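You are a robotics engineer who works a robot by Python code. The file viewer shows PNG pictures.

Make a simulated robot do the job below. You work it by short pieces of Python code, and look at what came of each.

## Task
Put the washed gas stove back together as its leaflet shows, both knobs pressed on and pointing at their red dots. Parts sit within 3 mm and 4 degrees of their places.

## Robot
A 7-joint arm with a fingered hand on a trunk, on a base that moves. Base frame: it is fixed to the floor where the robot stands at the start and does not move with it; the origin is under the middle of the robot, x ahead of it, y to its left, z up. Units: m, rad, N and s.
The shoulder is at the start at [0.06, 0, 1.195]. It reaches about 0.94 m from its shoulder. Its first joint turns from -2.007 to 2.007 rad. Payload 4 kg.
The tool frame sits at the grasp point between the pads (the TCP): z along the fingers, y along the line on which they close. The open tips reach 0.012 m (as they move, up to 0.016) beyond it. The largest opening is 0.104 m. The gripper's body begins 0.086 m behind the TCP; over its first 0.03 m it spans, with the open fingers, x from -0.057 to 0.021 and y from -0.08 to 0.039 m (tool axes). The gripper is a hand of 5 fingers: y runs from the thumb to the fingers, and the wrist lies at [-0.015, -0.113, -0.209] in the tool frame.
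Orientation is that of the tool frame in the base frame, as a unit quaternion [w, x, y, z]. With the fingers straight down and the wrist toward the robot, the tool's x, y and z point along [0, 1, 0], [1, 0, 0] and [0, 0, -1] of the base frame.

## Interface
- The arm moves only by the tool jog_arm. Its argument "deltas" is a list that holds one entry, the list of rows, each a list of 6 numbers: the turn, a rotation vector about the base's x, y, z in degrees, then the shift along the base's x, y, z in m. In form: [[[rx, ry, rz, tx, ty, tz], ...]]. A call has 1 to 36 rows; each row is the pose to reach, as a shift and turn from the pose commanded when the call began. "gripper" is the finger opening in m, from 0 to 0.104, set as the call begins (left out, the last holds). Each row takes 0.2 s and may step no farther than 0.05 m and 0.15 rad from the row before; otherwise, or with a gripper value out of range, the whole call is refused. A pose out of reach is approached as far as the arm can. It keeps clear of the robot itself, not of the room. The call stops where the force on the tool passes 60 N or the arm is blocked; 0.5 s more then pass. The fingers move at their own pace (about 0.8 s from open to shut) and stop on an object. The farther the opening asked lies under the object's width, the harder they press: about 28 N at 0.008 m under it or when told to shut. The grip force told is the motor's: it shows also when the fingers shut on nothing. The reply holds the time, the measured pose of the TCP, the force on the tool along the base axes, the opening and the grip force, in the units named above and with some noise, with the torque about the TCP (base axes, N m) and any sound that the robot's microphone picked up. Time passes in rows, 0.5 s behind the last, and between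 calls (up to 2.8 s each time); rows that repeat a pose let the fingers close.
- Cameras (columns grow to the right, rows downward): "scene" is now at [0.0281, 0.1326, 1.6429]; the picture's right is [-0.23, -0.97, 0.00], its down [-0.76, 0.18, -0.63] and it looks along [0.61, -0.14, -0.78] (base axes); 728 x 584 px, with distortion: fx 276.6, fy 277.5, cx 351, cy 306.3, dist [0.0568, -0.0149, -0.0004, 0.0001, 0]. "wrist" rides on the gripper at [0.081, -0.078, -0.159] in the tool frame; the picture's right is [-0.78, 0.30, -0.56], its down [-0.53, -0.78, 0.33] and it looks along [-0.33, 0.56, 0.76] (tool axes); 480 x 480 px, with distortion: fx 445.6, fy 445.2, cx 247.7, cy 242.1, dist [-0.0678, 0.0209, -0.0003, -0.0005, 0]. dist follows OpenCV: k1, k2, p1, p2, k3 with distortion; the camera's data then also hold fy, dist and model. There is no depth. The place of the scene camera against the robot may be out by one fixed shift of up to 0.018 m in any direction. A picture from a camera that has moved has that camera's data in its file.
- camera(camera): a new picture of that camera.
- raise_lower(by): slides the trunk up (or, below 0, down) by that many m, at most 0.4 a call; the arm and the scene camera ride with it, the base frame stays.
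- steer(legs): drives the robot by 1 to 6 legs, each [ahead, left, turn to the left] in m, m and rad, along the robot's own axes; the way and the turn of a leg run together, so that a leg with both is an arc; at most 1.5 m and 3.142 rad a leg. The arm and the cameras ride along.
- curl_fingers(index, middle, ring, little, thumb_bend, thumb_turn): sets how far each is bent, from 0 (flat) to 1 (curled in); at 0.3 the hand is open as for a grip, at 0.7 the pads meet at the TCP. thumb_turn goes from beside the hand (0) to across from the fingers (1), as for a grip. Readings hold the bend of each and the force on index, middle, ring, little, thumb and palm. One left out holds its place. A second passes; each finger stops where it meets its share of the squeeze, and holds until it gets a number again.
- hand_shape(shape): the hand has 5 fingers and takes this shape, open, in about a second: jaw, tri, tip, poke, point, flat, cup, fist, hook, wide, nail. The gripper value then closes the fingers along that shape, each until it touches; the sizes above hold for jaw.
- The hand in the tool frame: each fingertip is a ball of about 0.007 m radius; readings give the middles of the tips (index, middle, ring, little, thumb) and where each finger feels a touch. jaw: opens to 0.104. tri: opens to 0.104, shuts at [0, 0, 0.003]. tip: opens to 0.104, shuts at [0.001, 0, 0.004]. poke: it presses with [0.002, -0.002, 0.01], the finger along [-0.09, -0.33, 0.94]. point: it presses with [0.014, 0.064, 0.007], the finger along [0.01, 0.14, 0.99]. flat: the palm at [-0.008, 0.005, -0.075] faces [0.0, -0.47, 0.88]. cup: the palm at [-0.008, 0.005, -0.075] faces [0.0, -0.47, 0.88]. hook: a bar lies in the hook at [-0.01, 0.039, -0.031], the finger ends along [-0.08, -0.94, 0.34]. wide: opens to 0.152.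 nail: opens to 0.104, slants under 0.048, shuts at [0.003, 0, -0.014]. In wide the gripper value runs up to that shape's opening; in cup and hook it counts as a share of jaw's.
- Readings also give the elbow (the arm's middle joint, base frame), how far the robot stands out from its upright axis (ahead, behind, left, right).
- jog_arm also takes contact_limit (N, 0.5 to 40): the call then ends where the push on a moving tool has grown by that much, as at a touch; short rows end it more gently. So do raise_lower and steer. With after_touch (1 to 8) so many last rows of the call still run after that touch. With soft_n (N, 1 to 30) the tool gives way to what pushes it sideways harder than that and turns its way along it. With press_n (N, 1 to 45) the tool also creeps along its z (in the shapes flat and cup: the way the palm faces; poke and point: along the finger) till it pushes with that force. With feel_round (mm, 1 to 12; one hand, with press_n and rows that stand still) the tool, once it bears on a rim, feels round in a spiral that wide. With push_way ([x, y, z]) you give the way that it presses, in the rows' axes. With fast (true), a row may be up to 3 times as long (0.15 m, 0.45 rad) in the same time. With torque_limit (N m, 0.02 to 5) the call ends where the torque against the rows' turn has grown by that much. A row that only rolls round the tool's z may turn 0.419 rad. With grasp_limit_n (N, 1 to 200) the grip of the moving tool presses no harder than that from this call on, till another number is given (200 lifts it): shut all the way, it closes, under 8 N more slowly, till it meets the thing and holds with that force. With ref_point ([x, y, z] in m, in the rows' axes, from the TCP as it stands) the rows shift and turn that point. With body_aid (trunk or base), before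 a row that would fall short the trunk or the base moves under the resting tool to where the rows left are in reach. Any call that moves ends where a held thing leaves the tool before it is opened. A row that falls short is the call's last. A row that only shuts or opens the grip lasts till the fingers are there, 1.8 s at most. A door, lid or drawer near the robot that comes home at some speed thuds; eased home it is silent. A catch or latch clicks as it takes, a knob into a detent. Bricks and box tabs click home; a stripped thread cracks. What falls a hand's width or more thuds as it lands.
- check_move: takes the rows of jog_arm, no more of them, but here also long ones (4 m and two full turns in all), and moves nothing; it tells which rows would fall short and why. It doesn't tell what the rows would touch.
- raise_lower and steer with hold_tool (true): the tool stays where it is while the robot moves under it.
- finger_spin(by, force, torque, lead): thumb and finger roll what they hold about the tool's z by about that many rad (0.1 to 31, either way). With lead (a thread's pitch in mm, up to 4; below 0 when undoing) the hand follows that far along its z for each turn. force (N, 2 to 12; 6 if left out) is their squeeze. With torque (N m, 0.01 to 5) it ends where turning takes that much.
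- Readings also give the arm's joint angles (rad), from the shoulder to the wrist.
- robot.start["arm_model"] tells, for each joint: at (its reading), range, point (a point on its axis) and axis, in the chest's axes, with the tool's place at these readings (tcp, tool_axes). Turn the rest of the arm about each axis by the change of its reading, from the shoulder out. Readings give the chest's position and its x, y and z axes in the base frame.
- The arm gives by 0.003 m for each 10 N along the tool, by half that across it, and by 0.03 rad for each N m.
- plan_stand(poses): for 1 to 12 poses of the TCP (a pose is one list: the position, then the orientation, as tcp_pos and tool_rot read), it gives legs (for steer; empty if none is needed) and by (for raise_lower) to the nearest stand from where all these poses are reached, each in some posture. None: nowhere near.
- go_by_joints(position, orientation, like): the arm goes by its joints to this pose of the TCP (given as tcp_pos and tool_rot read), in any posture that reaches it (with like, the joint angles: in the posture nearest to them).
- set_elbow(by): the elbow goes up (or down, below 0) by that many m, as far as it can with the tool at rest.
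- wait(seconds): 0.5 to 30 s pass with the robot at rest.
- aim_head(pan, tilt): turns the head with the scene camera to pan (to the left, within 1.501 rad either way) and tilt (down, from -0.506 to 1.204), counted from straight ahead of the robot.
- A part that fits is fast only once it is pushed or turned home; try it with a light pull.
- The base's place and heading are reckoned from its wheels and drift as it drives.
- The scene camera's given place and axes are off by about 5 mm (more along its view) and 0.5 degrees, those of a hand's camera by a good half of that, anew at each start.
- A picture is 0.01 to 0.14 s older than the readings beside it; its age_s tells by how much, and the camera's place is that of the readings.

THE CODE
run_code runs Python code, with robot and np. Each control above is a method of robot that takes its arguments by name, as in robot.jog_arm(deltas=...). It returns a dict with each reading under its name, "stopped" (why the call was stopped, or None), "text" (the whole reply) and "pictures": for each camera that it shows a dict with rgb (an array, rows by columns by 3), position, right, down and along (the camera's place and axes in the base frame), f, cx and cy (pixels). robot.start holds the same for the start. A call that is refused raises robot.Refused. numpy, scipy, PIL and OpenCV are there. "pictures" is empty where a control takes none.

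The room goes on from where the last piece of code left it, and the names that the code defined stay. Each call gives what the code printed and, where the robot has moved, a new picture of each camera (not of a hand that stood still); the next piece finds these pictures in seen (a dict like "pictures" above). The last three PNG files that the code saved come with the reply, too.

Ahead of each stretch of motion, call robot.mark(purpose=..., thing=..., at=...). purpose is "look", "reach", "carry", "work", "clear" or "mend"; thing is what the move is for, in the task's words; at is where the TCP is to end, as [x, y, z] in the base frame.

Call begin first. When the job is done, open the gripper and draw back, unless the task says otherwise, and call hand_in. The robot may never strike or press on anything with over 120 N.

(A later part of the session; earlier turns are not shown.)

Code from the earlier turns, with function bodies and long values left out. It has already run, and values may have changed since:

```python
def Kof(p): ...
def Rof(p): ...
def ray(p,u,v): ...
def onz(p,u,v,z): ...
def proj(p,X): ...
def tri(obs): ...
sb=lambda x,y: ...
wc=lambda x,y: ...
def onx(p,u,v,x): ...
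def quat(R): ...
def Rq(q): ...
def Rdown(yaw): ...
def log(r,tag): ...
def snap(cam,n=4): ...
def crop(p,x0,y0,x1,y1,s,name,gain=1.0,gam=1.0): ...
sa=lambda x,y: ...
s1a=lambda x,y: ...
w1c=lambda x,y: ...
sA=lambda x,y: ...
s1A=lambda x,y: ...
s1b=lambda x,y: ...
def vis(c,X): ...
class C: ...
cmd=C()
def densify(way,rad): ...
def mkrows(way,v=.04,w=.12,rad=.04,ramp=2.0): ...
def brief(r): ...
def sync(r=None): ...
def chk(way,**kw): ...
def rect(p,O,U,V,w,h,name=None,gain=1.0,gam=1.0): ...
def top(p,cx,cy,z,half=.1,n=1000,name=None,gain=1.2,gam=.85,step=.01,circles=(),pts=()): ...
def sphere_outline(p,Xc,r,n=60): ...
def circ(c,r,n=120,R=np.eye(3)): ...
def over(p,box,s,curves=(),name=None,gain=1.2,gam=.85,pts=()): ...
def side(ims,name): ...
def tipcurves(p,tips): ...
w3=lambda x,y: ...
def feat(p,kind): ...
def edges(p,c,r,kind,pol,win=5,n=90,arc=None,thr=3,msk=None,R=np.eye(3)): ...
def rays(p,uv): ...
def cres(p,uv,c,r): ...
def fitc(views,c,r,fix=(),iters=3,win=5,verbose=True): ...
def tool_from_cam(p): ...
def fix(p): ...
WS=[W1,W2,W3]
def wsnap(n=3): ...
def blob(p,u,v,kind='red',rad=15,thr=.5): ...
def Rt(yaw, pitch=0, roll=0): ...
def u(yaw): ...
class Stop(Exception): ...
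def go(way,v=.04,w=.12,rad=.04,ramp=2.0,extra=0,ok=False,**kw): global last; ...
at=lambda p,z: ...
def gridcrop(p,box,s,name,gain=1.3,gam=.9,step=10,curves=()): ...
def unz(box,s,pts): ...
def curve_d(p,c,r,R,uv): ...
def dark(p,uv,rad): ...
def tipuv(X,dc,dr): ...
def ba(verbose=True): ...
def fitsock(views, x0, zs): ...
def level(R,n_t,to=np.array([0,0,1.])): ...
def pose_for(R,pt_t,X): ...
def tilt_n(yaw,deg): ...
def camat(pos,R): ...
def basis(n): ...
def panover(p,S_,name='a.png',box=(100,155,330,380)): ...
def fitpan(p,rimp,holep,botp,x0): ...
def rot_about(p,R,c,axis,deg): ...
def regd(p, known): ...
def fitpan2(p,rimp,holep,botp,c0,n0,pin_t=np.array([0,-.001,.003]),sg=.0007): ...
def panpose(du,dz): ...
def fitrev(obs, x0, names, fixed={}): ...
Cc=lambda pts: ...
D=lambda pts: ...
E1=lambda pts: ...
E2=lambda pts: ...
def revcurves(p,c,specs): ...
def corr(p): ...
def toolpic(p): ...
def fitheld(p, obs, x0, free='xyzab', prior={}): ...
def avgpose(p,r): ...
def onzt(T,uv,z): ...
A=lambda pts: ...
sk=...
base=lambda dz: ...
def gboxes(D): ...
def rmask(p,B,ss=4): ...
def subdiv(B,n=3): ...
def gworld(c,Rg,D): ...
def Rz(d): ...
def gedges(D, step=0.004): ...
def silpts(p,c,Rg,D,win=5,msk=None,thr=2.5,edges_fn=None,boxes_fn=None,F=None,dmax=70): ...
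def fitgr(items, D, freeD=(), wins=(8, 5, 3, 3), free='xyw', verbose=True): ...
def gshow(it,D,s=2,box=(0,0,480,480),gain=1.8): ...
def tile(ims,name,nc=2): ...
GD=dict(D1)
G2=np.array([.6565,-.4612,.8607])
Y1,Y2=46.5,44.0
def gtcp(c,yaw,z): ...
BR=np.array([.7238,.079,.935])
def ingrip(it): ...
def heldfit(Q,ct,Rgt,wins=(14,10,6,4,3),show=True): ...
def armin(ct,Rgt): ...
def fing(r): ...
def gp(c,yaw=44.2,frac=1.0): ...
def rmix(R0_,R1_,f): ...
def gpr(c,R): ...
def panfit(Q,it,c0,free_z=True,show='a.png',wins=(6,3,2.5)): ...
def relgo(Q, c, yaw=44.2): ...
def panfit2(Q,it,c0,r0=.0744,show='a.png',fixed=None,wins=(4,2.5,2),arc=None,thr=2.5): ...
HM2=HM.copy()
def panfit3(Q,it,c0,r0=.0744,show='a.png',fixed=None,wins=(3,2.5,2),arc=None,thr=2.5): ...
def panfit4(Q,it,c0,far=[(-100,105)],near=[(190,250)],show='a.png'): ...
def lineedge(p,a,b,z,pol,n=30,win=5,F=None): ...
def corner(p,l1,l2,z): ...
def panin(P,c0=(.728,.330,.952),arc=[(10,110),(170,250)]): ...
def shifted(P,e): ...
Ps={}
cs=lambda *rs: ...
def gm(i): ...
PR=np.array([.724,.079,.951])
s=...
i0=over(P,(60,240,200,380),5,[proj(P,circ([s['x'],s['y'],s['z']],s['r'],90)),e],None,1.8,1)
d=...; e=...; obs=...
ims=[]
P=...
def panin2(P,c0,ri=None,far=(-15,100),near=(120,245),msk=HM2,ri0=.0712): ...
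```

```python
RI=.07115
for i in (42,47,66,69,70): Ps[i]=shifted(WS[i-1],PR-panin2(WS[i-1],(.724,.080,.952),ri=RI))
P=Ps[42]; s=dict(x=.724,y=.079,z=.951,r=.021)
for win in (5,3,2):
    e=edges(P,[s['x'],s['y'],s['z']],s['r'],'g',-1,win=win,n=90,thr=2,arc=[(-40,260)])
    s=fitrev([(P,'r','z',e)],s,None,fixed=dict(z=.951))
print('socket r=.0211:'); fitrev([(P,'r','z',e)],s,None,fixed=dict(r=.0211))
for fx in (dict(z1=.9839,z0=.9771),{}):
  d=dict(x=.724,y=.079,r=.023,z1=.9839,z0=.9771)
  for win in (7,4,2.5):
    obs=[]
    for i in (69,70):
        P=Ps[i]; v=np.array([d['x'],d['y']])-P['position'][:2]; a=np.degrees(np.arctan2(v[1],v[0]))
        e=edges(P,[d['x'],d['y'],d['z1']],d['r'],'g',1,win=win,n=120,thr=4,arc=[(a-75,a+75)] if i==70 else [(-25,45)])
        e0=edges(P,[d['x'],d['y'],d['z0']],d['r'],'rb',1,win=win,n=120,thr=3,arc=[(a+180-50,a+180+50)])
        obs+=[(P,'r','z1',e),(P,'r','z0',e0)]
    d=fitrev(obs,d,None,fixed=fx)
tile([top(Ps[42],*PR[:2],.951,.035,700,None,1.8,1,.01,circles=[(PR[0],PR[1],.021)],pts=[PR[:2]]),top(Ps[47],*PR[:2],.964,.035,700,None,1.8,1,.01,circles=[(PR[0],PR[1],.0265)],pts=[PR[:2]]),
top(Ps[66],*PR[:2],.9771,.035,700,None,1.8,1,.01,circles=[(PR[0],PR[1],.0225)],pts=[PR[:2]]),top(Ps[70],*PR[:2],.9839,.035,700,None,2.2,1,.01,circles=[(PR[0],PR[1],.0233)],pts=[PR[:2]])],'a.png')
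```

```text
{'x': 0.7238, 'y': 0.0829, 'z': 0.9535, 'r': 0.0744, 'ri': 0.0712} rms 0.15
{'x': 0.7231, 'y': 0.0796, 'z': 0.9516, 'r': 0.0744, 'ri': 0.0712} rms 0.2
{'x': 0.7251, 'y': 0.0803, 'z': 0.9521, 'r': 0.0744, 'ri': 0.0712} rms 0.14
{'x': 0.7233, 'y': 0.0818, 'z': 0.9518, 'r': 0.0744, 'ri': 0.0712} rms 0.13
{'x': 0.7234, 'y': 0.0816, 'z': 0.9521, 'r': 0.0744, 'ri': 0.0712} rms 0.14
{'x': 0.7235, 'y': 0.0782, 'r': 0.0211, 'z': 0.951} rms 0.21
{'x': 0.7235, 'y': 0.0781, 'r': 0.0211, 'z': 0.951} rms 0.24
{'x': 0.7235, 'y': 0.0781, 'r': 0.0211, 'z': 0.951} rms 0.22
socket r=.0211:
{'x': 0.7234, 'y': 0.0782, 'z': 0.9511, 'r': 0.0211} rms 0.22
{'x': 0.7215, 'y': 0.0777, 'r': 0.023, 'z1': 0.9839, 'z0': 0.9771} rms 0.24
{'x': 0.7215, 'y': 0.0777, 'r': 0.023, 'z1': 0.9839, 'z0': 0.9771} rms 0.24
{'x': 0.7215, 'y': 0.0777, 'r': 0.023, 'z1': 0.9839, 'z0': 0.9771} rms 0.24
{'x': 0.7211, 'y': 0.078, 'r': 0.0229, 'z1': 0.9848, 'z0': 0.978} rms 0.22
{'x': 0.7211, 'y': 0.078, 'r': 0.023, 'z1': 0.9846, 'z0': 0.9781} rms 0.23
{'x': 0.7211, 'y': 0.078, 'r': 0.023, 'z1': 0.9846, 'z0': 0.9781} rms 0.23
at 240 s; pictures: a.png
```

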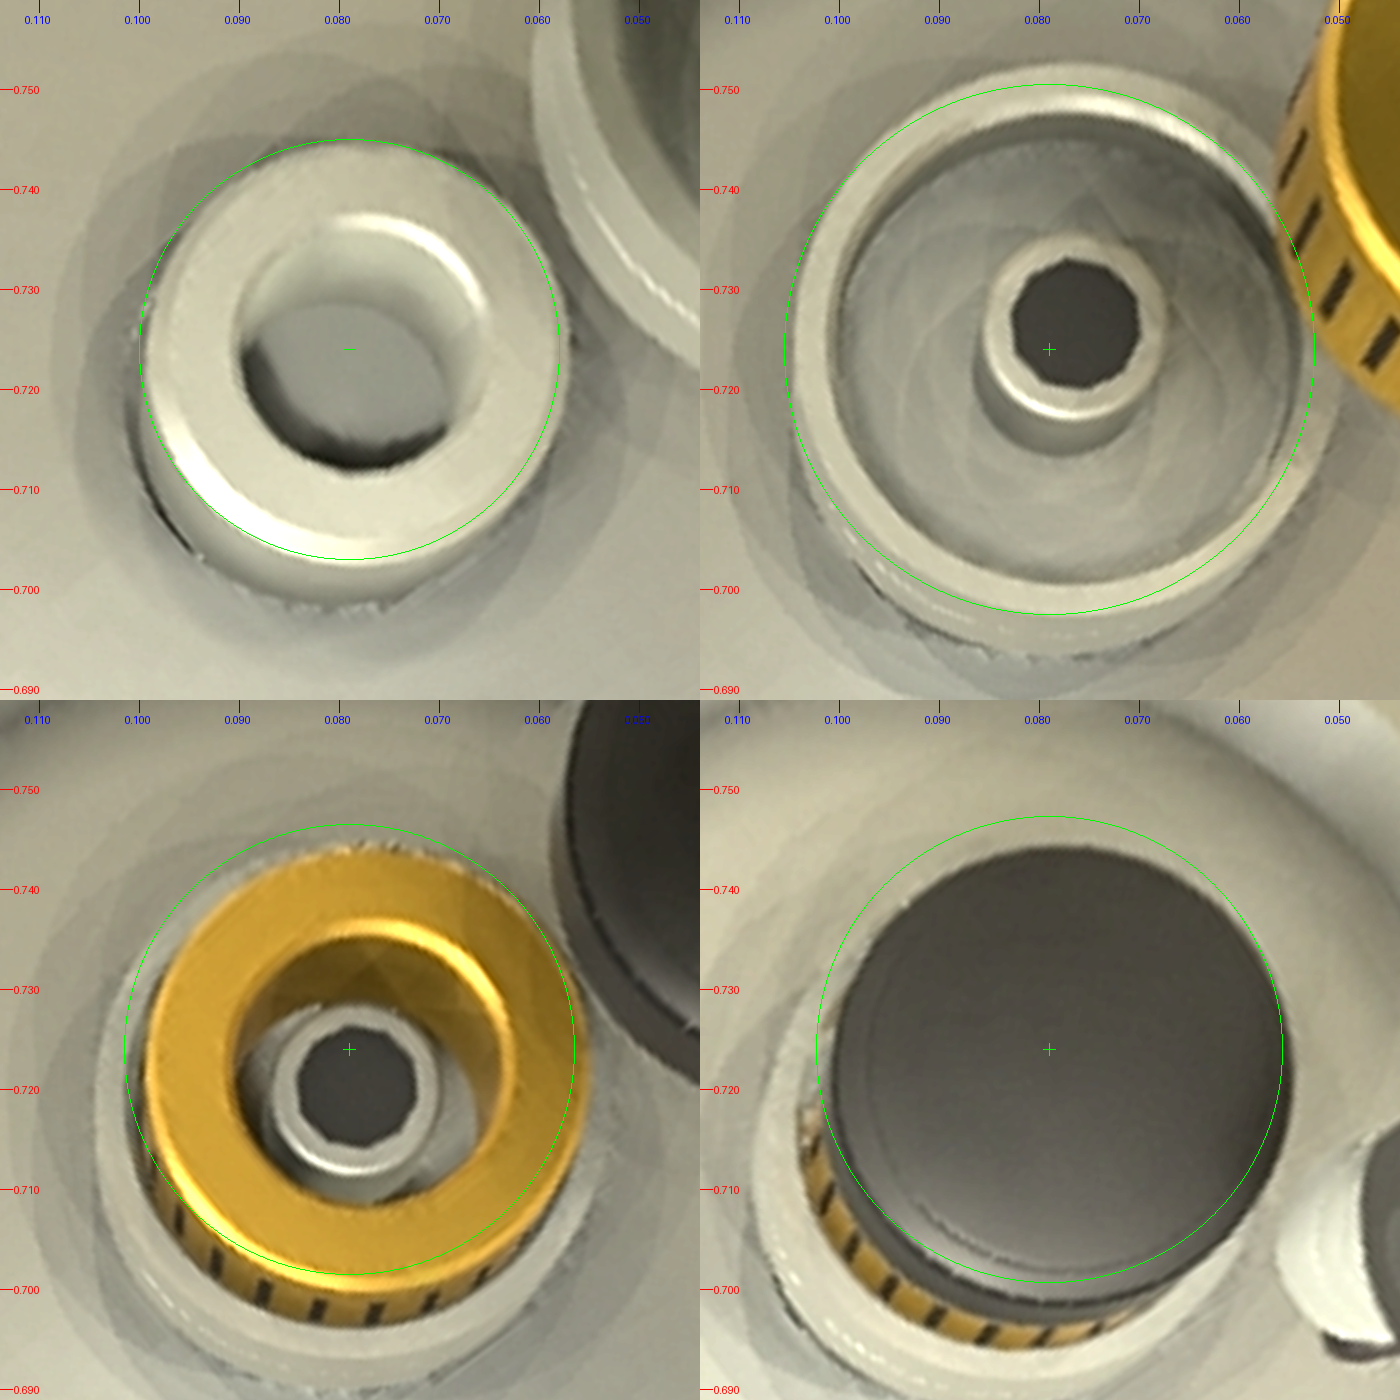

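```python
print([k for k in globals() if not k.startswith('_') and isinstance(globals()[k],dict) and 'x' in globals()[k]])
tile([gridcrop(WS[13],(100,270,230,400),5.4,None,gain=1.7),gridcrop(WS[24],(100,270,230,400),5.4,None,gain=1.7),gridcrop(WS[1],(0,120,90,210),7.8,None,gain=1.4),gridcrop(WS[1],(235,230,325,320),7.8,None,gain=1.4)],'a.png')
```

```text
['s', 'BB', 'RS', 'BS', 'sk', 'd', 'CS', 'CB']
at 240 s; pictures: a.png
```

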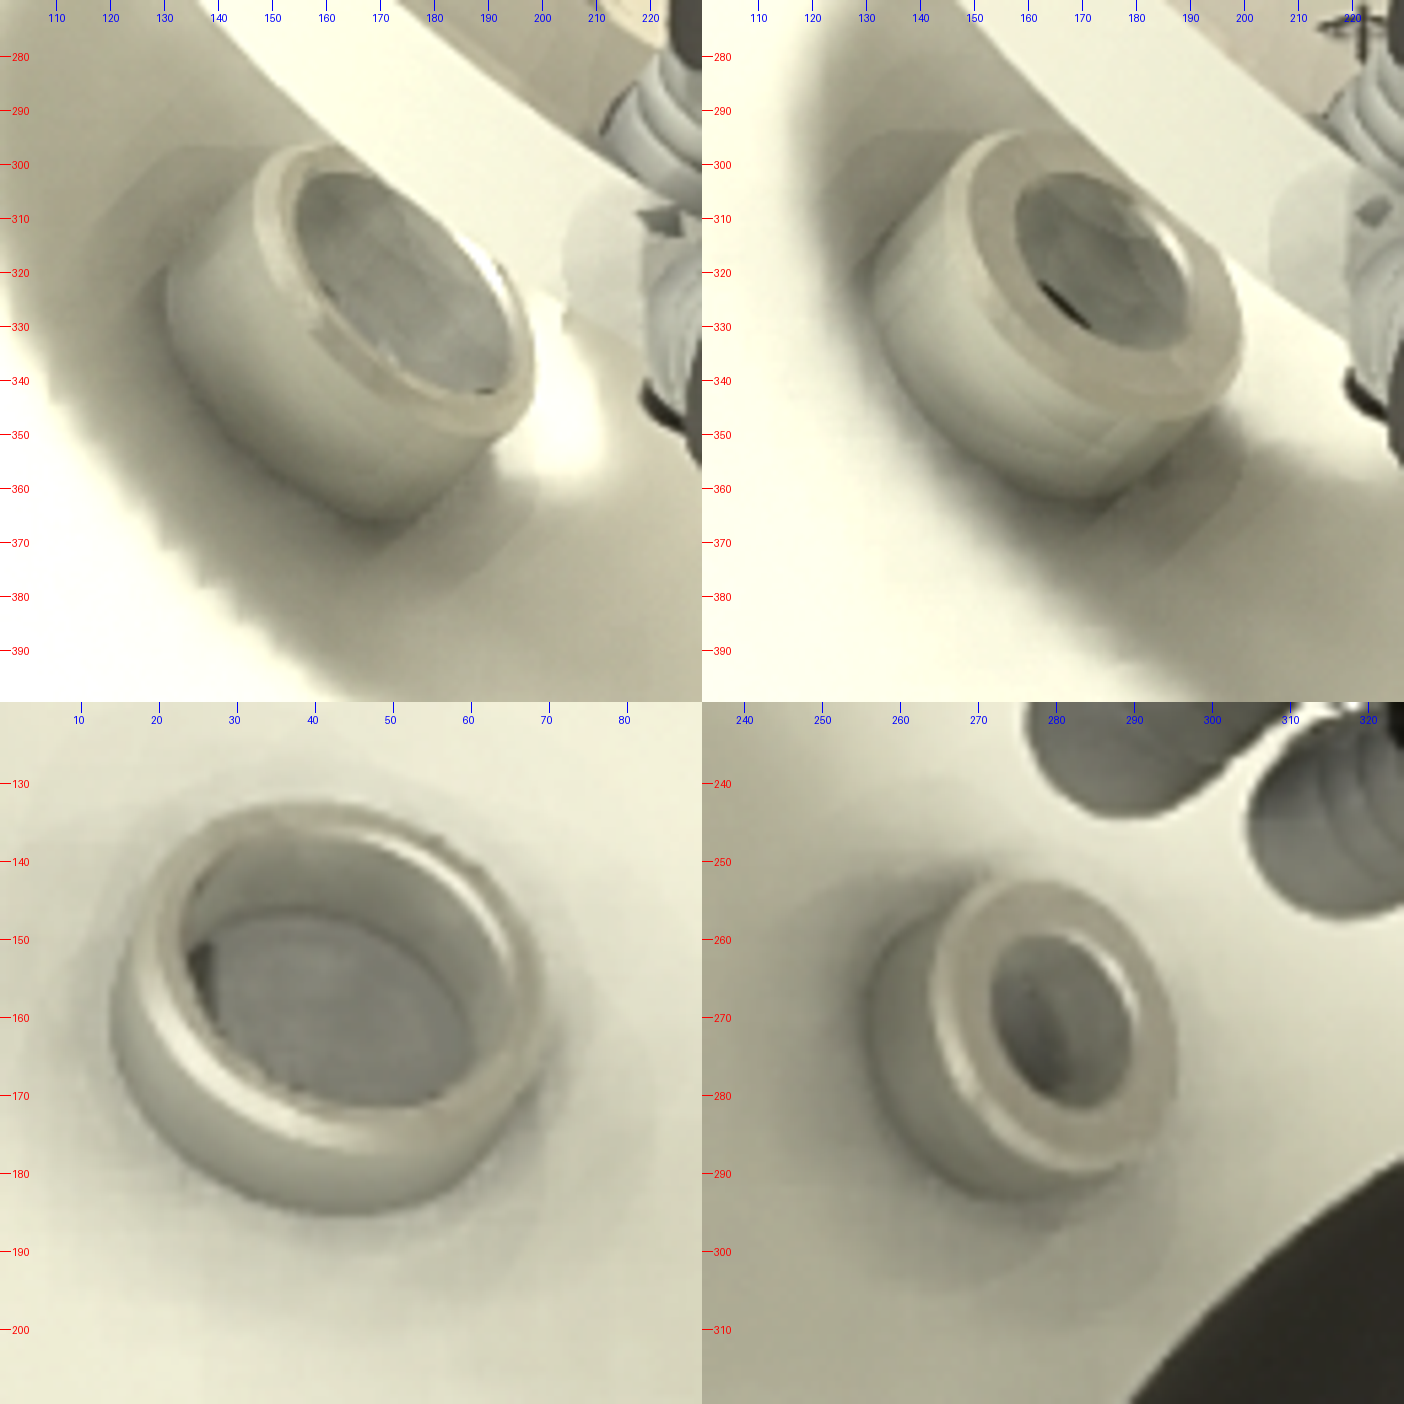

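```python
print(sk)
o25=[(WS[24],'r','zc',unz((100,270,230,400),5.4,[(x-702,y) for x,y in [(1000,131),(965,152),(946,195),(950,250),(985,315),(1040,375),(1100,408),(1160,418),(1215,400),(1240,355),(1238,300)]])),
     (WS[24],'r','zf',unz((100,270,230,400),5.4,[(x-702,y) for x,y in [(874,305),(885,355),(915,405),(960,455),(1010,485),(1065,498),(1110,490)]]))]
fitrev(o25,dict(x=.724,y=.079,r=.0211,zc=.951,zf=.936),None,fixed=dict(r=.0211))
o14=[(WS[13],'r','zc',unz((100,270,230,400),5.4,[(310,145),(272,162),(253,205),(262,265),(300,330),(355,390),(410,425),(470,436),(515,420),(534,378)])),
     (WS[13],'r','zf',unz((100,270,230,400),5.4,[(166,310),(180,365),(215,425),(265,475),(320,508),(375,519)]))]
fitrev(o14,dict(x=.727,y=.33,r=.0211,zc=.951,zf=.936),None,fixed=dict(r=.0211))
o2=[(WS[1],'r','zc',unz((0,120,90,210),7.8,[(x,y-702) for x,y in [(300,801),(220,818),(160,862),(132,930),(150,1020),(220,1100),(300,1143),(380,1154),(470,1125),(530,1060),(543,980),(505,890),(410,825)]])),
     (WS[1],'r','zf',unz((0,120,90,210),7.8,[(x,y-702) for x,y in [(111,1040),(135,1110),(190,1170),(270,1207),(350,1216),(430,1198),(490,1155)]]))]
fitrev(o2,dict(x=.727,y=.33,r=.0211,zc=.951,zf=.936),None,fixed=dict(r=.0211))
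```

```text
{'x': np.float64(0.7225754808770731), 'y': np.float64(0.07830295502509743), 'R': np.float64(0.0224124936578662), 'Ri': np.float64(0.013760046413468325), 'z': 0.978}
{'x': 0.7252, 'y': 0.0788, 'zc': 0.9505, 'zf': 0.9342, 'r': 0.0211} rms 0.33
{'x': 0.7291, 'y': 0.3323, 'zc': 0.9504, 'zf': 0.9343, 'r': 0.0211} rms 0.41
{'x': 0.7294, 'y': 0.3309, 'zc': 0.9492, 'zf': 0.9328, 'r': 0.0211} rms 0.33
at 240 s; pictures: none, as the robot has not moved
```

```python
RG=.045; Y2h=Y2-90
robot.mark(purpose="clear",thing="grate",at=[float(cmd.p[0]),float(cmd.p[1]),1.045])
hov=gtcp(G2,Y2h,.966)
w=[(cmd.p+[0,0,.045],cmd.R),(np.array([.70,-.05,1.06]),Rt(0)),(hov+[.005,.06,.03],Rt(Y2h+6)),(hov,Rt(Y2h))]
chk(w)
robot.mark(purpose="reach",thing="second grate",at=[float(x) for x in gtcp(G2,Y2h,.926)])
r=go(w,v=.045,rad=.03)
r=robot.curl_fingers(ring=0.755,little=0.85); fing(r)
Q=wsnap(4)
it=dict(p=Q,c=G2.copy(),R=Rz(Y2h)); fitgr([it],GD,(),wins=(10,6,4,3),free='xyzw'); ct,Rgt=ingrip(it)
gshow(it,GD,2).save('a.png')
```

```text
24 every row is in reach
fingertips at the last pose, as now bent (base frame): [[0.648, -0.503, 0.961], [0.637, -0.516, 0.961], [0.602, -0.505, 1.02], [0.594, -0.511, 1.026], [0.608, -0.474, 0.962]]
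{'stopped': None, 'time_s': 244.7, 'tcp_pos': [0.6264, -0.4955, 0.9641], 'ft_force': [0.7, 0.1, -0.8], 'ft_torque': [-0.04, 0.0, -0.04], 'grip_width': 0.035, 'grip_force': 0.2, 'finger forces': [0.0, 0.0, 0.1, 0.0, 0.0, 0.0], 'joint angles': [0.846, 0.716, 0.028, 1.806, 0.075, -0.033, -0.098]}
   joints allow a turn about the tool's z of [3.316, -3.316]
247.0 [0.57, 0.57, 0.78, 0.85, 0.56, 1.0] [0.1, 0.1, 0.0, 0.1, 0.0, 0.0] 0.0 [0.01, 0.07, 0.01]
[[0.0092, 0.0244, 0.004], [-0.0087, 0.0244, 0.0039], [-0.0245, -0.0081, -0.0174], [-0.0329, -0.0123, -0.0386], [0.0, -0.0254, 0.0034]]
None
W86 tcp [ 0.6279 -0.4947  0.9643] err mm [ 3.8 -2.2 -1.7] deg [-0.18 -0.18  0.11]
rms 0.6 mad 0.16 {}
220 [ 0.657  -0.4614  0.8601] [  0.     0.   -45.94]
in tool [ 0.044  -0.0041  0.1042] [180.    -0.26  90.05]
at 247 s; pictures: scene, wrist, a.png
```

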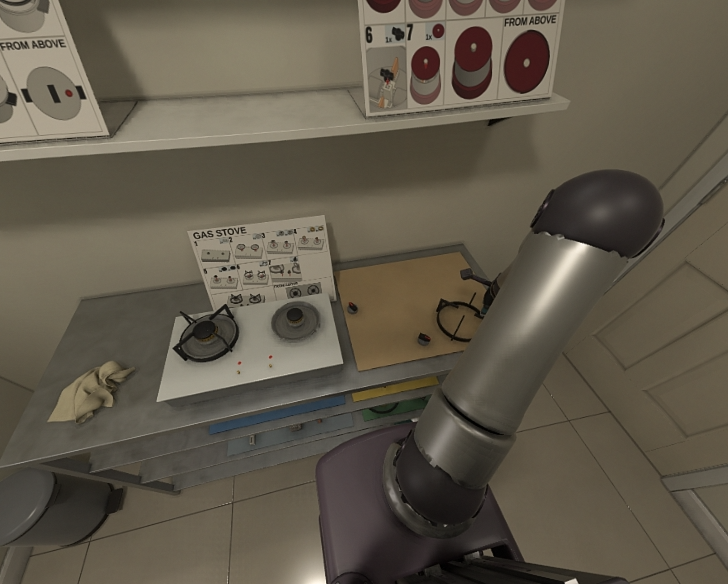

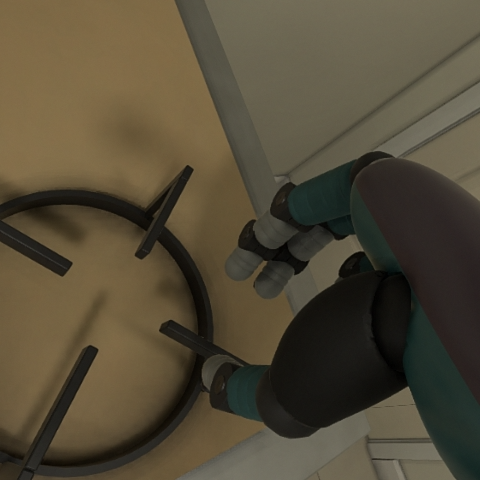

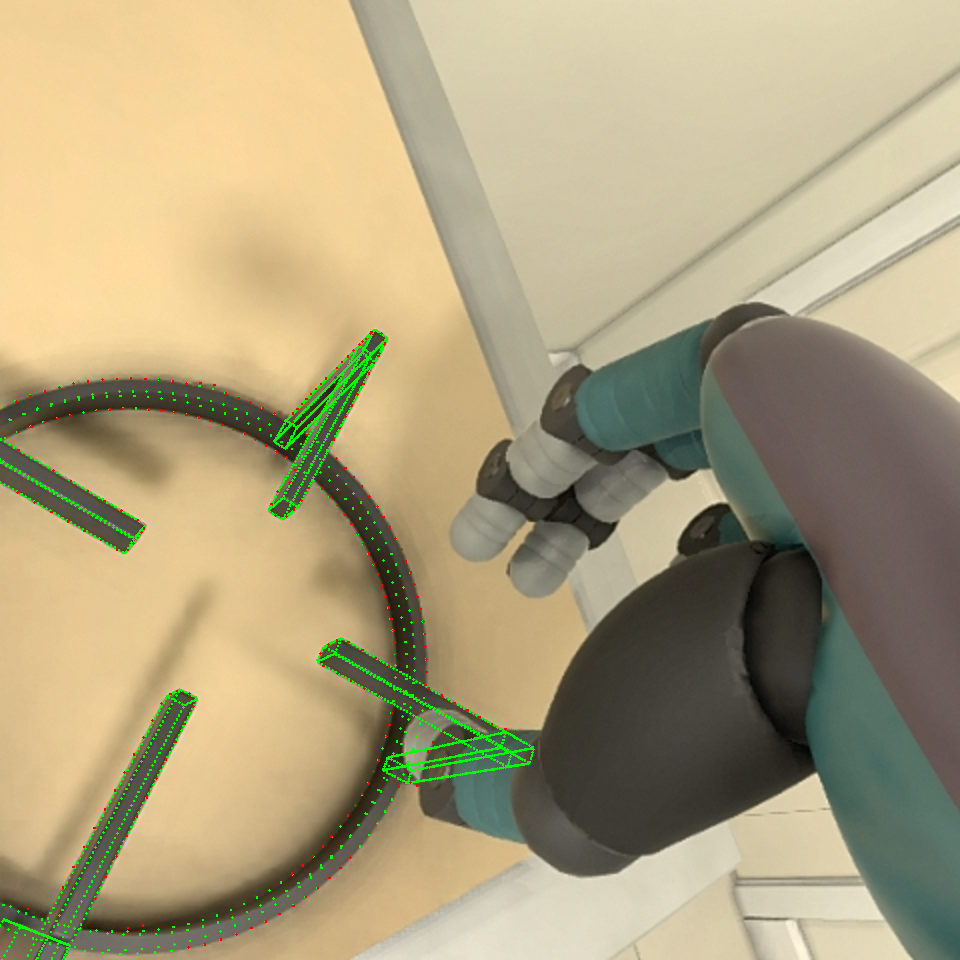

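```python
t,R=Q['tool']; tgt=cmd.p+R@(ct-np.array([.0452,-.0012,.0655]))
r=go([(tgt,Rt(Y2h))],v=.02,contact_limit=5,ok=True); fing(r)
Q=wsnap(3); it=dict(p=Q,c=it['c'].copy(),R=it['R']); fitgr([it],GD,(),wins=(12,8,4,3),free='xyzw'); ct,Rgt=ingrip(it); armin(ct,Rgt)
```

```text
{'stopped': None, 'time_s': 249.1, 'tcp_pos': [0.6223, -0.4922, 0.9272], 'ft_force': [-0.2, -1.1, 0.1], 'ft_torque': [0.01, 0.02, -0.01], 'grip_width': 0.0349, 'grip_force': 0.1, 'finger forces': [0.0, 0.0, 0.0, 0.1, 0.1, 0.0], 'joint angles': [0.862, 0.798, 0.042, 1.813, 0.063, -0.12, -0.099]}
   joints allow a turn about the tool's z of [3.316, -3.491]
249.1 [0.57, 0.57, 0.75, 0.85, 0.58, 1.0] [0.0, 0.0, 0.0, 0.1, 0.1, 0.0] 0.1 None
[[0.0092, 0.0244, 0.004], [-0.0087, 0.0244, 0.0039], [-0.0258, -0.0039, -0.0085], [-0.0329, -0.0123, -0.0386], [0.0, -0.0254, 0.0034]]
None
W87 tcp [ 0.621  -0.4934  0.9274] err mm [-0.4 -2.1  0.2] deg [-0.22 -0.14  0.11]
rms 0.45 mad 0.2 {}
212 [ 0.6551 -0.4612  0.8598] [  0.     0.   -45.95]
in tool [0.047  0.0003 0.0676] [-179.95   -0.25   90.06]
[array([0.0206, 0.0006, 0.0009]), array([0.0006, 0.0006, 0.001 ])]
[array([0.0206, 0.0005, 0.0112]), array([0.0006, 0.0005, 0.0112])]
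at 249 s; pictures: scene, wrist
```

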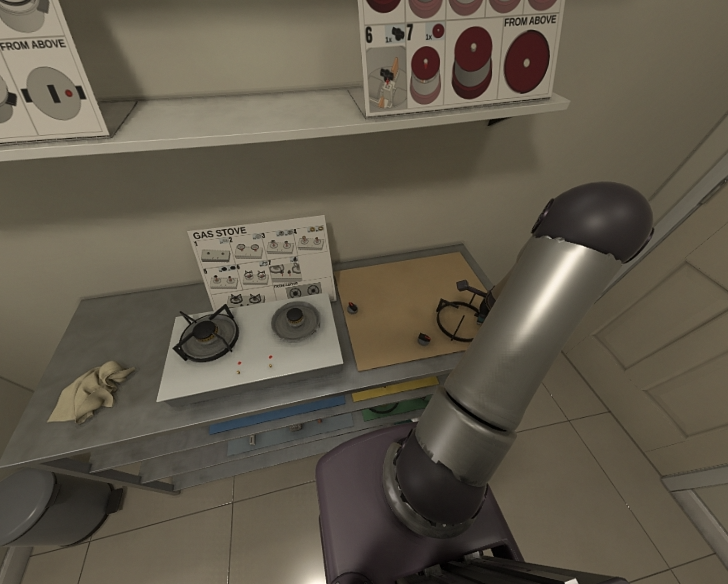

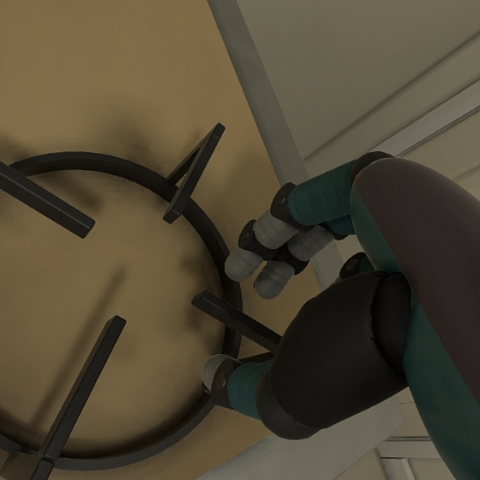

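```python
t,R=Q['tool']; tgt=cmd.p+R@(ct-np.array([.0455,-.001,.0655]))
r=go([(tgt,cmd.R)],v=.002,ramp=1,contact_limit=4,ok=True)
r=robot.curl_fingers(index=0.8,middle=0.8,thumb_bend=0.8,ring=0.75); fing(r)
Q=wsnap(3); it=dict(p=Q,c=it['c'].copy(),R=it['R']); fitgr([it],GD,(),wins=(12,8,4,3),free='xyzabw'); ct,Rgt=ingrip(it); armin(ct,Rgt)
```

```text
{'stopped': None, 'time_s': 250.1, 'tcp_pos': [0.6243, -0.4921, 0.9253], 'ft_force': [0.0, 0.1, 0.3], 'ft_torque': [-0.02, -0.04, -0.01], 'grip_width': 0.0349, 'grip_force': 0.0, 'finger forces': [0.0, 0.0, 0.0, 0.0, 0.0, 0.0], 'joint angles': [0.855, 0.806, 0.038, 1.806, 0.068, -0.122, -0.098]}
   joints allow a turn about the tool's z of [3.316, -3.491]
251.0 [0.71, 0.71, 0.75, 0.85, 0.69, 1.0] [10.8, 9.8, 0.0, 0.1, 21.1, 0.0] 20.4 [-0.21, -0.07, 0.02]
[[0.0067, 0.0095, 0.0011], [-0.0104, 0.0107, -0.0014], [-0.0258, -0.0039, -0.0085], [-0.0329, -0.0123, -0.0386], [0.0023, -0.0053, 0.0015]]
[[0.0072, 0.0053, 0.0003], [-0.0109, 0.0044, -0.0007], None, None, [0.0033, -0.0007, 0.0007]]
W88 tcp [ 0.6236 -0.4926  0.9249] err mm [ 0.3 -1.4 -0.3] deg [-0.14 -0.14  0.09]
rms 0.42 mad 0.18 {}
203 [ 0.6577 -0.4626  0.8605] [ -0.14  -0.07 -45.76]
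in tool [0.0454 0.0019 0.0644] [179.86  -0.13  89.85]
[array([ 0.0192,  0.0021, -0.0023]), array([-0.0008,  0.0022, -0.0024])]
[array([0.0191, 0.0021, 0.0079]), array([-0.0009,  0.0021,  0.0079])]
at 251 s; pictures: scene, wrist
```

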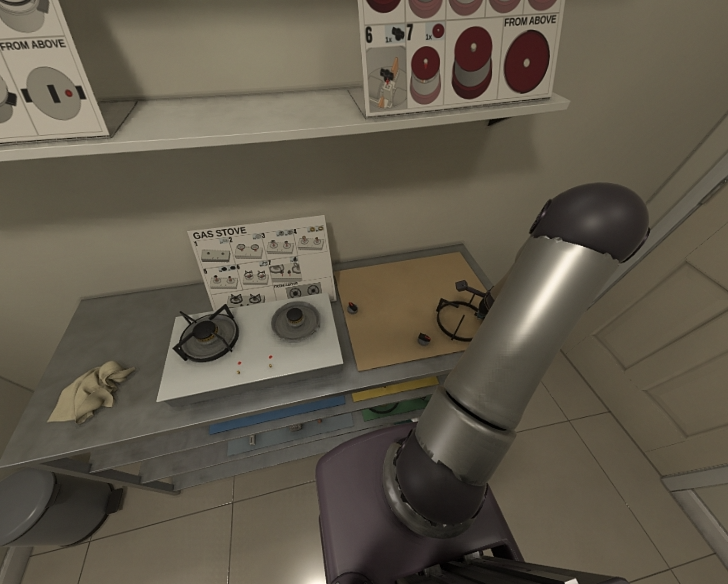

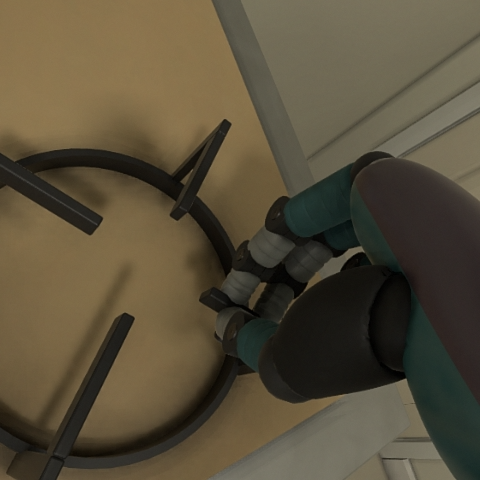

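```python
robot.mark(purpose="mend",thing="second grate",at=[float(x) for x in cmd.p])
r=robot.jog_arm(deltas=[[[0]*6]],gripper=0.014); fing(r)
r=robot.jog_arm(deltas=[[[0]*6]],gripper=0.0); fing(r)
robot.mark(purpose="reach",thing="second grate",at=[float(x) for x in cmd.p])
r=robot.curl_fingers(ring=0.755,little=0.8); fing(r)
Q=wsnap(3); it=dict(p=Q,c=it['c'].copy(),R=it['R']); fitgr([it],GD,(),wins=(12,8,4,3),free='xyzabw'); ct,Rgt=ingrip(it); armin(ct,Rgt)
```

```text
251.9 [0.67, 0.68, 0.79, 0.88, 0.68, 1.0] [0.0, 0.1, 0.0, 0.0, 0.0, 0.0] 6.9 [-0.03, 0.3, -0.59]
[[0.0081, 0.0132, 0.0019], [-0.01, 0.0133, 0.0012], [-0.0251, -0.0101, -0.0197], [-0.0328, -0.0122, -0.0456], [0.0013, -0.008, 0.0018]]
None
253.8 [0.7, 0.71, 1.0, 1.0, 0.69, 1.0] [15.7, 10.6, 0.0, 0.0, 26.1, 0.0] 28.6 [0.23, -0.22, -0.04]
[[0.0094, 0.007, 0.0043], [-0.0104, 0.006, 0.0031], [-0.0244, -0.0079, -0.0624], [-0.0363, -0.0077, -0.0673], [0.0008, -0.0065, 0.0012]]
[[0.0093, 0.0034, 0.0038], [-0.0099, 0.0024, 0.0033], None, None, [0.0011, -0.0031, 0.0019]]
254.7 [0.7, 0.71, 0.88, 0.91, 0.69, 1.0] [14.0, 11.5, 0.1, 0.0, 26.0, 0.1] 25.7 [0.02, -0.18, -0.14]
[[0.0081, 0.0073, 0.0028], [-0.0104, 0.006, 0.0031], [-0.0252, -0.0074, -0.0435], [-0.0346, -0.0095, -0.0524], [-0.0006, -0.0071, 0.0022]]
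[[0.0084, 0.003, 0.0026], [-0.0103, 0.002, 0.0031], None, None, [0.0, -0.0027, 0.0027]]
W89 tcp [ 0.6235 -0.4939  0.9243] err mm [ 0.2 -2.7 -0.9] deg [-0.18 -0.22  0.08]
rms 0.49 mad 0.19 {}
201 [ 0.6573 -0.4627  0.8597] [ -0.07  -0.04 -47.85]
in tool [0.0459 0.0008 0.0646] [179.89  -0.24  91.93]
[array([ 0.0196,  0.0001, -0.0021]), array([-0.0004, -0.0005, -0.0021])]
[array([0.0196, 0.0001, 0.0082]), array([-0.0004, -0.0006,  0.0081])]
at 255 s; pictures: scene, wrist
```

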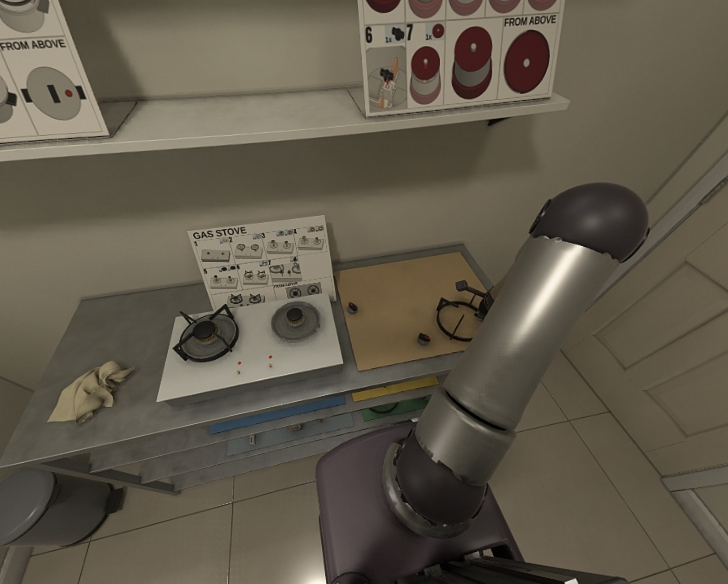

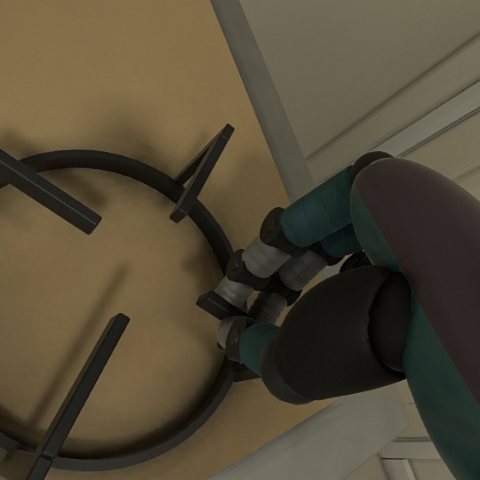

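```python
r=robot.jog_arm(deltas=[[[0]*6]*10]); fing(r)
```

```text
256.8 [0.7, 0.71, 0.87, 0.91, 0.69, 1.0] [14.2, 11.7, 0.1, 0.0, 25.8, 0.0] 25.7 [-0.65, -0.76, -0.09]
[[0.0081, 0.0073, 0.0028], [-0.0104, 0.006, 0.0031], [-0.0245, -0.0076, -0.0414], [-0.0326, -0.0093, -0.0519], [-0.0006, -0.0071, 0.0022]]
[[0.0088, 0.003, 0.0031], [-0.0108, 0.002, 0.0031], None, None, [-0.0008, -0.0024, 0.0026]]
at 257 s; pictures: scene, wrist
```

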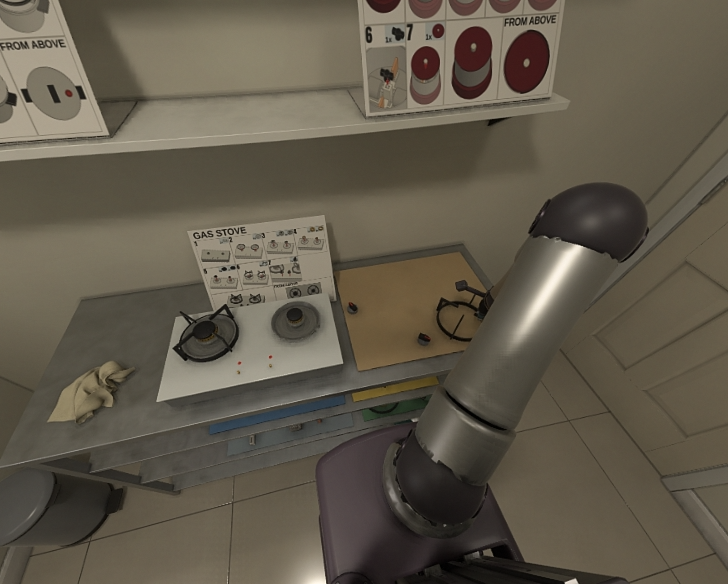

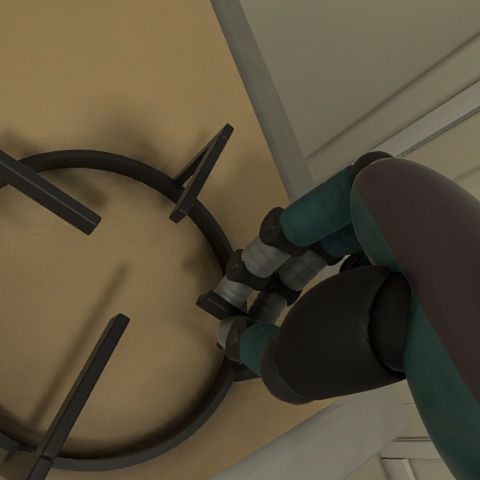

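```python
r=robot.curl_fingers(ring=0.66,little=0.76); fing(r)
```

```text
257.7 [0.7, 0.71, 0.8, 0.85, 0.69, 1.0] [14.1, 11.6, 0.0, 0.0, 25.7, 0.1] 26.2 [-0.64, -1.02, -0.08]
[[0.0081, 0.0073, 0.0028], [-0.0104, 0.006, 0.0031], [-0.026, -0.0012, -0.0252], [-0.0342, -0.0097, -0.0415], [-0.0006, -0.0071, 0.0022]]
[[0.0091, 0.0025, 0.0027], [-0.0105, 0.0016, 0.0027], None, None, [-0.0005, -0.0034, 0.0026]]
at 258 s; pictures: scene, wrist
```

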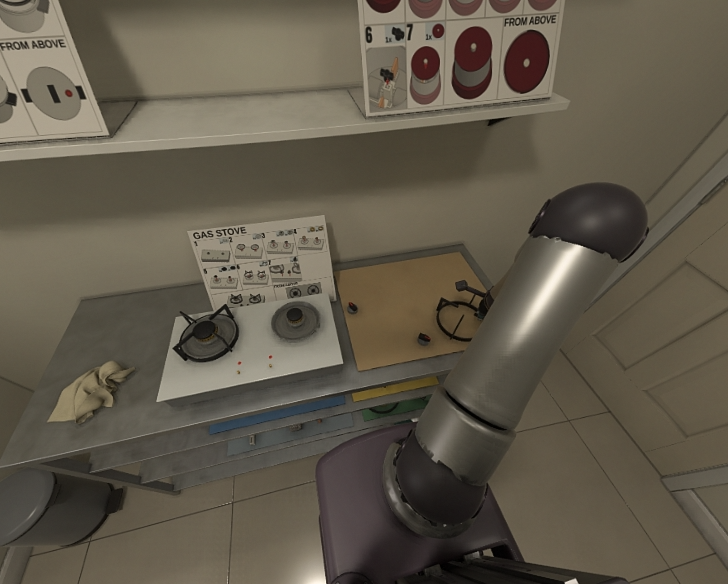

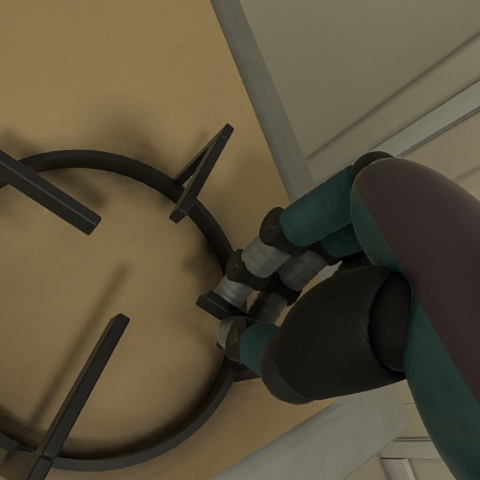

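```python
r=robot.curl_fingers(ring=0.72); fing(r)
for k in range(2):
    tip=r['fingertips'][2]
    if tip[2]>-.0105 and -.0045<tip[1]<.001: break
    r=robot.curl_fingers(ring=0.75); fing(r)
```

```text
258.6 [0.7, 0.71, 0.78, 0.81, 0.69, 1.0] [14.1, 11.7, 0.0, 0.0, 25.6, 0.0] 26.0 [-0.7, -1.02, 0.35]
[[0.0081, 0.0073, 0.0028], [-0.0104, 0.006, 0.0031], [-0.0263, -0.0062, -0.0163], [-0.0351, -0.008, -0.0315], [-0.0006, -0.0071, 0.0022]]
[[0.0094, 0.0035, 0.0026], [-0.0102, 0.002, 0.0033], None, None, [0.0005, -0.0034, 0.0021]]
259.5 [0.7, 0.71, 0.75, 0.76, 0.69, 1.0] [14.1, 11.6, 0.0, 0.1, 25.6, 0.0] 25.9 [-0.76, -0.81, 0.13]
[[0.0081, 0.0073, 0.0028], [-0.0104, 0.006, 0.0031], [-0.0262, -0.004, -0.0091], [-0.0368, -0.0035, -0.0206], [-0.0006, -0.0071, 0.0022]]
[[0.0095, 0.0033, 0.0029], [-0.0102, 0.0026, 0.0033], None, None, [0.0004, -0.0028, 0.0017]]
at 260 s; pictures: scene, wrist
```

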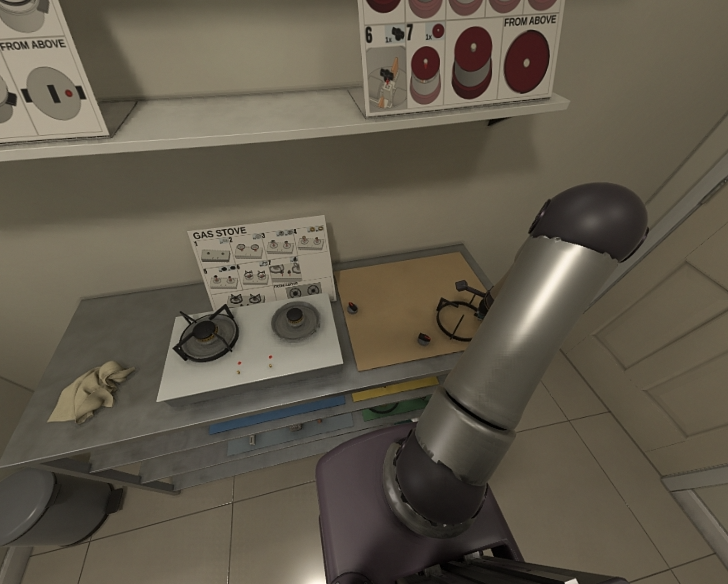

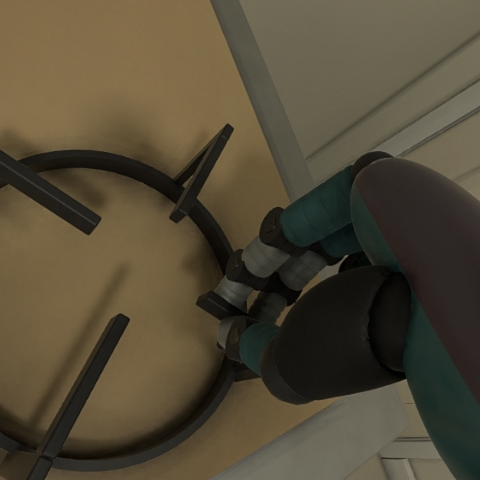

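```python
r=robot.curl_fingers(ring=0.742); fing(r)
robot.mark(purpose="carry",thing="second grate",at=[float(x) for x in gtcp(BR,44.2,1.003)])
r=go([(cmd.p+[0,0,.025],cmd.R)],v=.008,extra=3); fing(r)
Q=wsnap(4); it,ct,Rgt=heldfit(Q,ct,Rgt,wins=(24,16,10,6,4,3)); armin(ct,Rgt)
```

```text
260.4 [0.7, 0.7, 0.75, 0.76, 0.69, 1.0] [13.6, 11.0, 8.7, 0.0, 23.6, 0.0] 28.6 [-0.46, -0.42, 0.46]
[[0.0087, 0.0073, 0.0042], [-0.0101, 0.0068, 0.0024], [-0.0271, -0.0037, -0.0079], [-0.0368, -0.0035, -0.0206], [-0.0006, -0.0071, 0.0022]]
[[0.0086, 0.0034, 0.0029], [-0.0098, 0.0021, 0.0024], [-0.0246, -0.0032, -0.0012], None, [-0.0005, -0.0035, 0.0027]]
{'stopped': None, 'time_s': 262.3, 'tcp_pos': [0.6237, -0.4916, 0.9489], 'ft_force': [0.4, -0.4, -3.9], 'ft_torque': [-0.08, 0.1, -0.04], 'grip_width': 0.0013, 'grip_force': 26.3, 'finger forces': [11.6, 11.9, 6.8, 0.0, 22.2, 0.1], 'joint angles': [0.84, 0.744, 0.023, 1.819, 0.073, -0.072, -0.096]}
   mean force [0.01, 0.09, -3.39]
   touch [[0.0091, 0.0021, 0.0029], [-0.0107, 0.0024, 0.0026], [-0.0241, -0.0019, -0.0011], None, [0.0001, -0.0021, 0.0016]]
   joints allow a turn about the tool's z of [3.316, -3.491]
262.3 [0.7, 0.7, 0.74, 0.76, 0.69, 1.0] [11.6, 11.9, 6.8, 0.0, 22.2, 0.1] 26.3 [0.01, 0.09, -3.39]
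[[0.0087, 0.0061, 0.0029], [-0.0101, 0.0068, 0.0024], [-0.0269, -0.0023, -0.0073], [-0.0368, -0.0035, -0.0206], [-0.0006, -0.0071, 0.0022]]
[[0.0091, 0.0021, 0.0029], [-0.0107, 0.0024, 0.0026], [-0.0241, -0.0019, -0.0011], None, [0.0001, -0.0021, 0.0016]]
W90 tcp [ 0.6246 -0.4935  0.9498] err mm [ 1.2 -2.3 -0.4] deg [-0.29 -0.01  0.1 ]
rms 0.39 mad 0.18 {}
215 [ 0.6568 -0.4589  0.8854] [  1.14   1.22 -45.03]
in tool [ 0.0474 -0.0027  0.0642] [-178.66   -1.43   89.13]
[array([ 0.0195, -0.0006, -0.0018]), array([-0.0005, -0.0003, -0.0013])]
[array([ 0.0197, -0.0008,  0.0084]), array([-0.0003, -0.0006,  0.0089])]
at 262 s; pictures: scene, wrist, a.png
```

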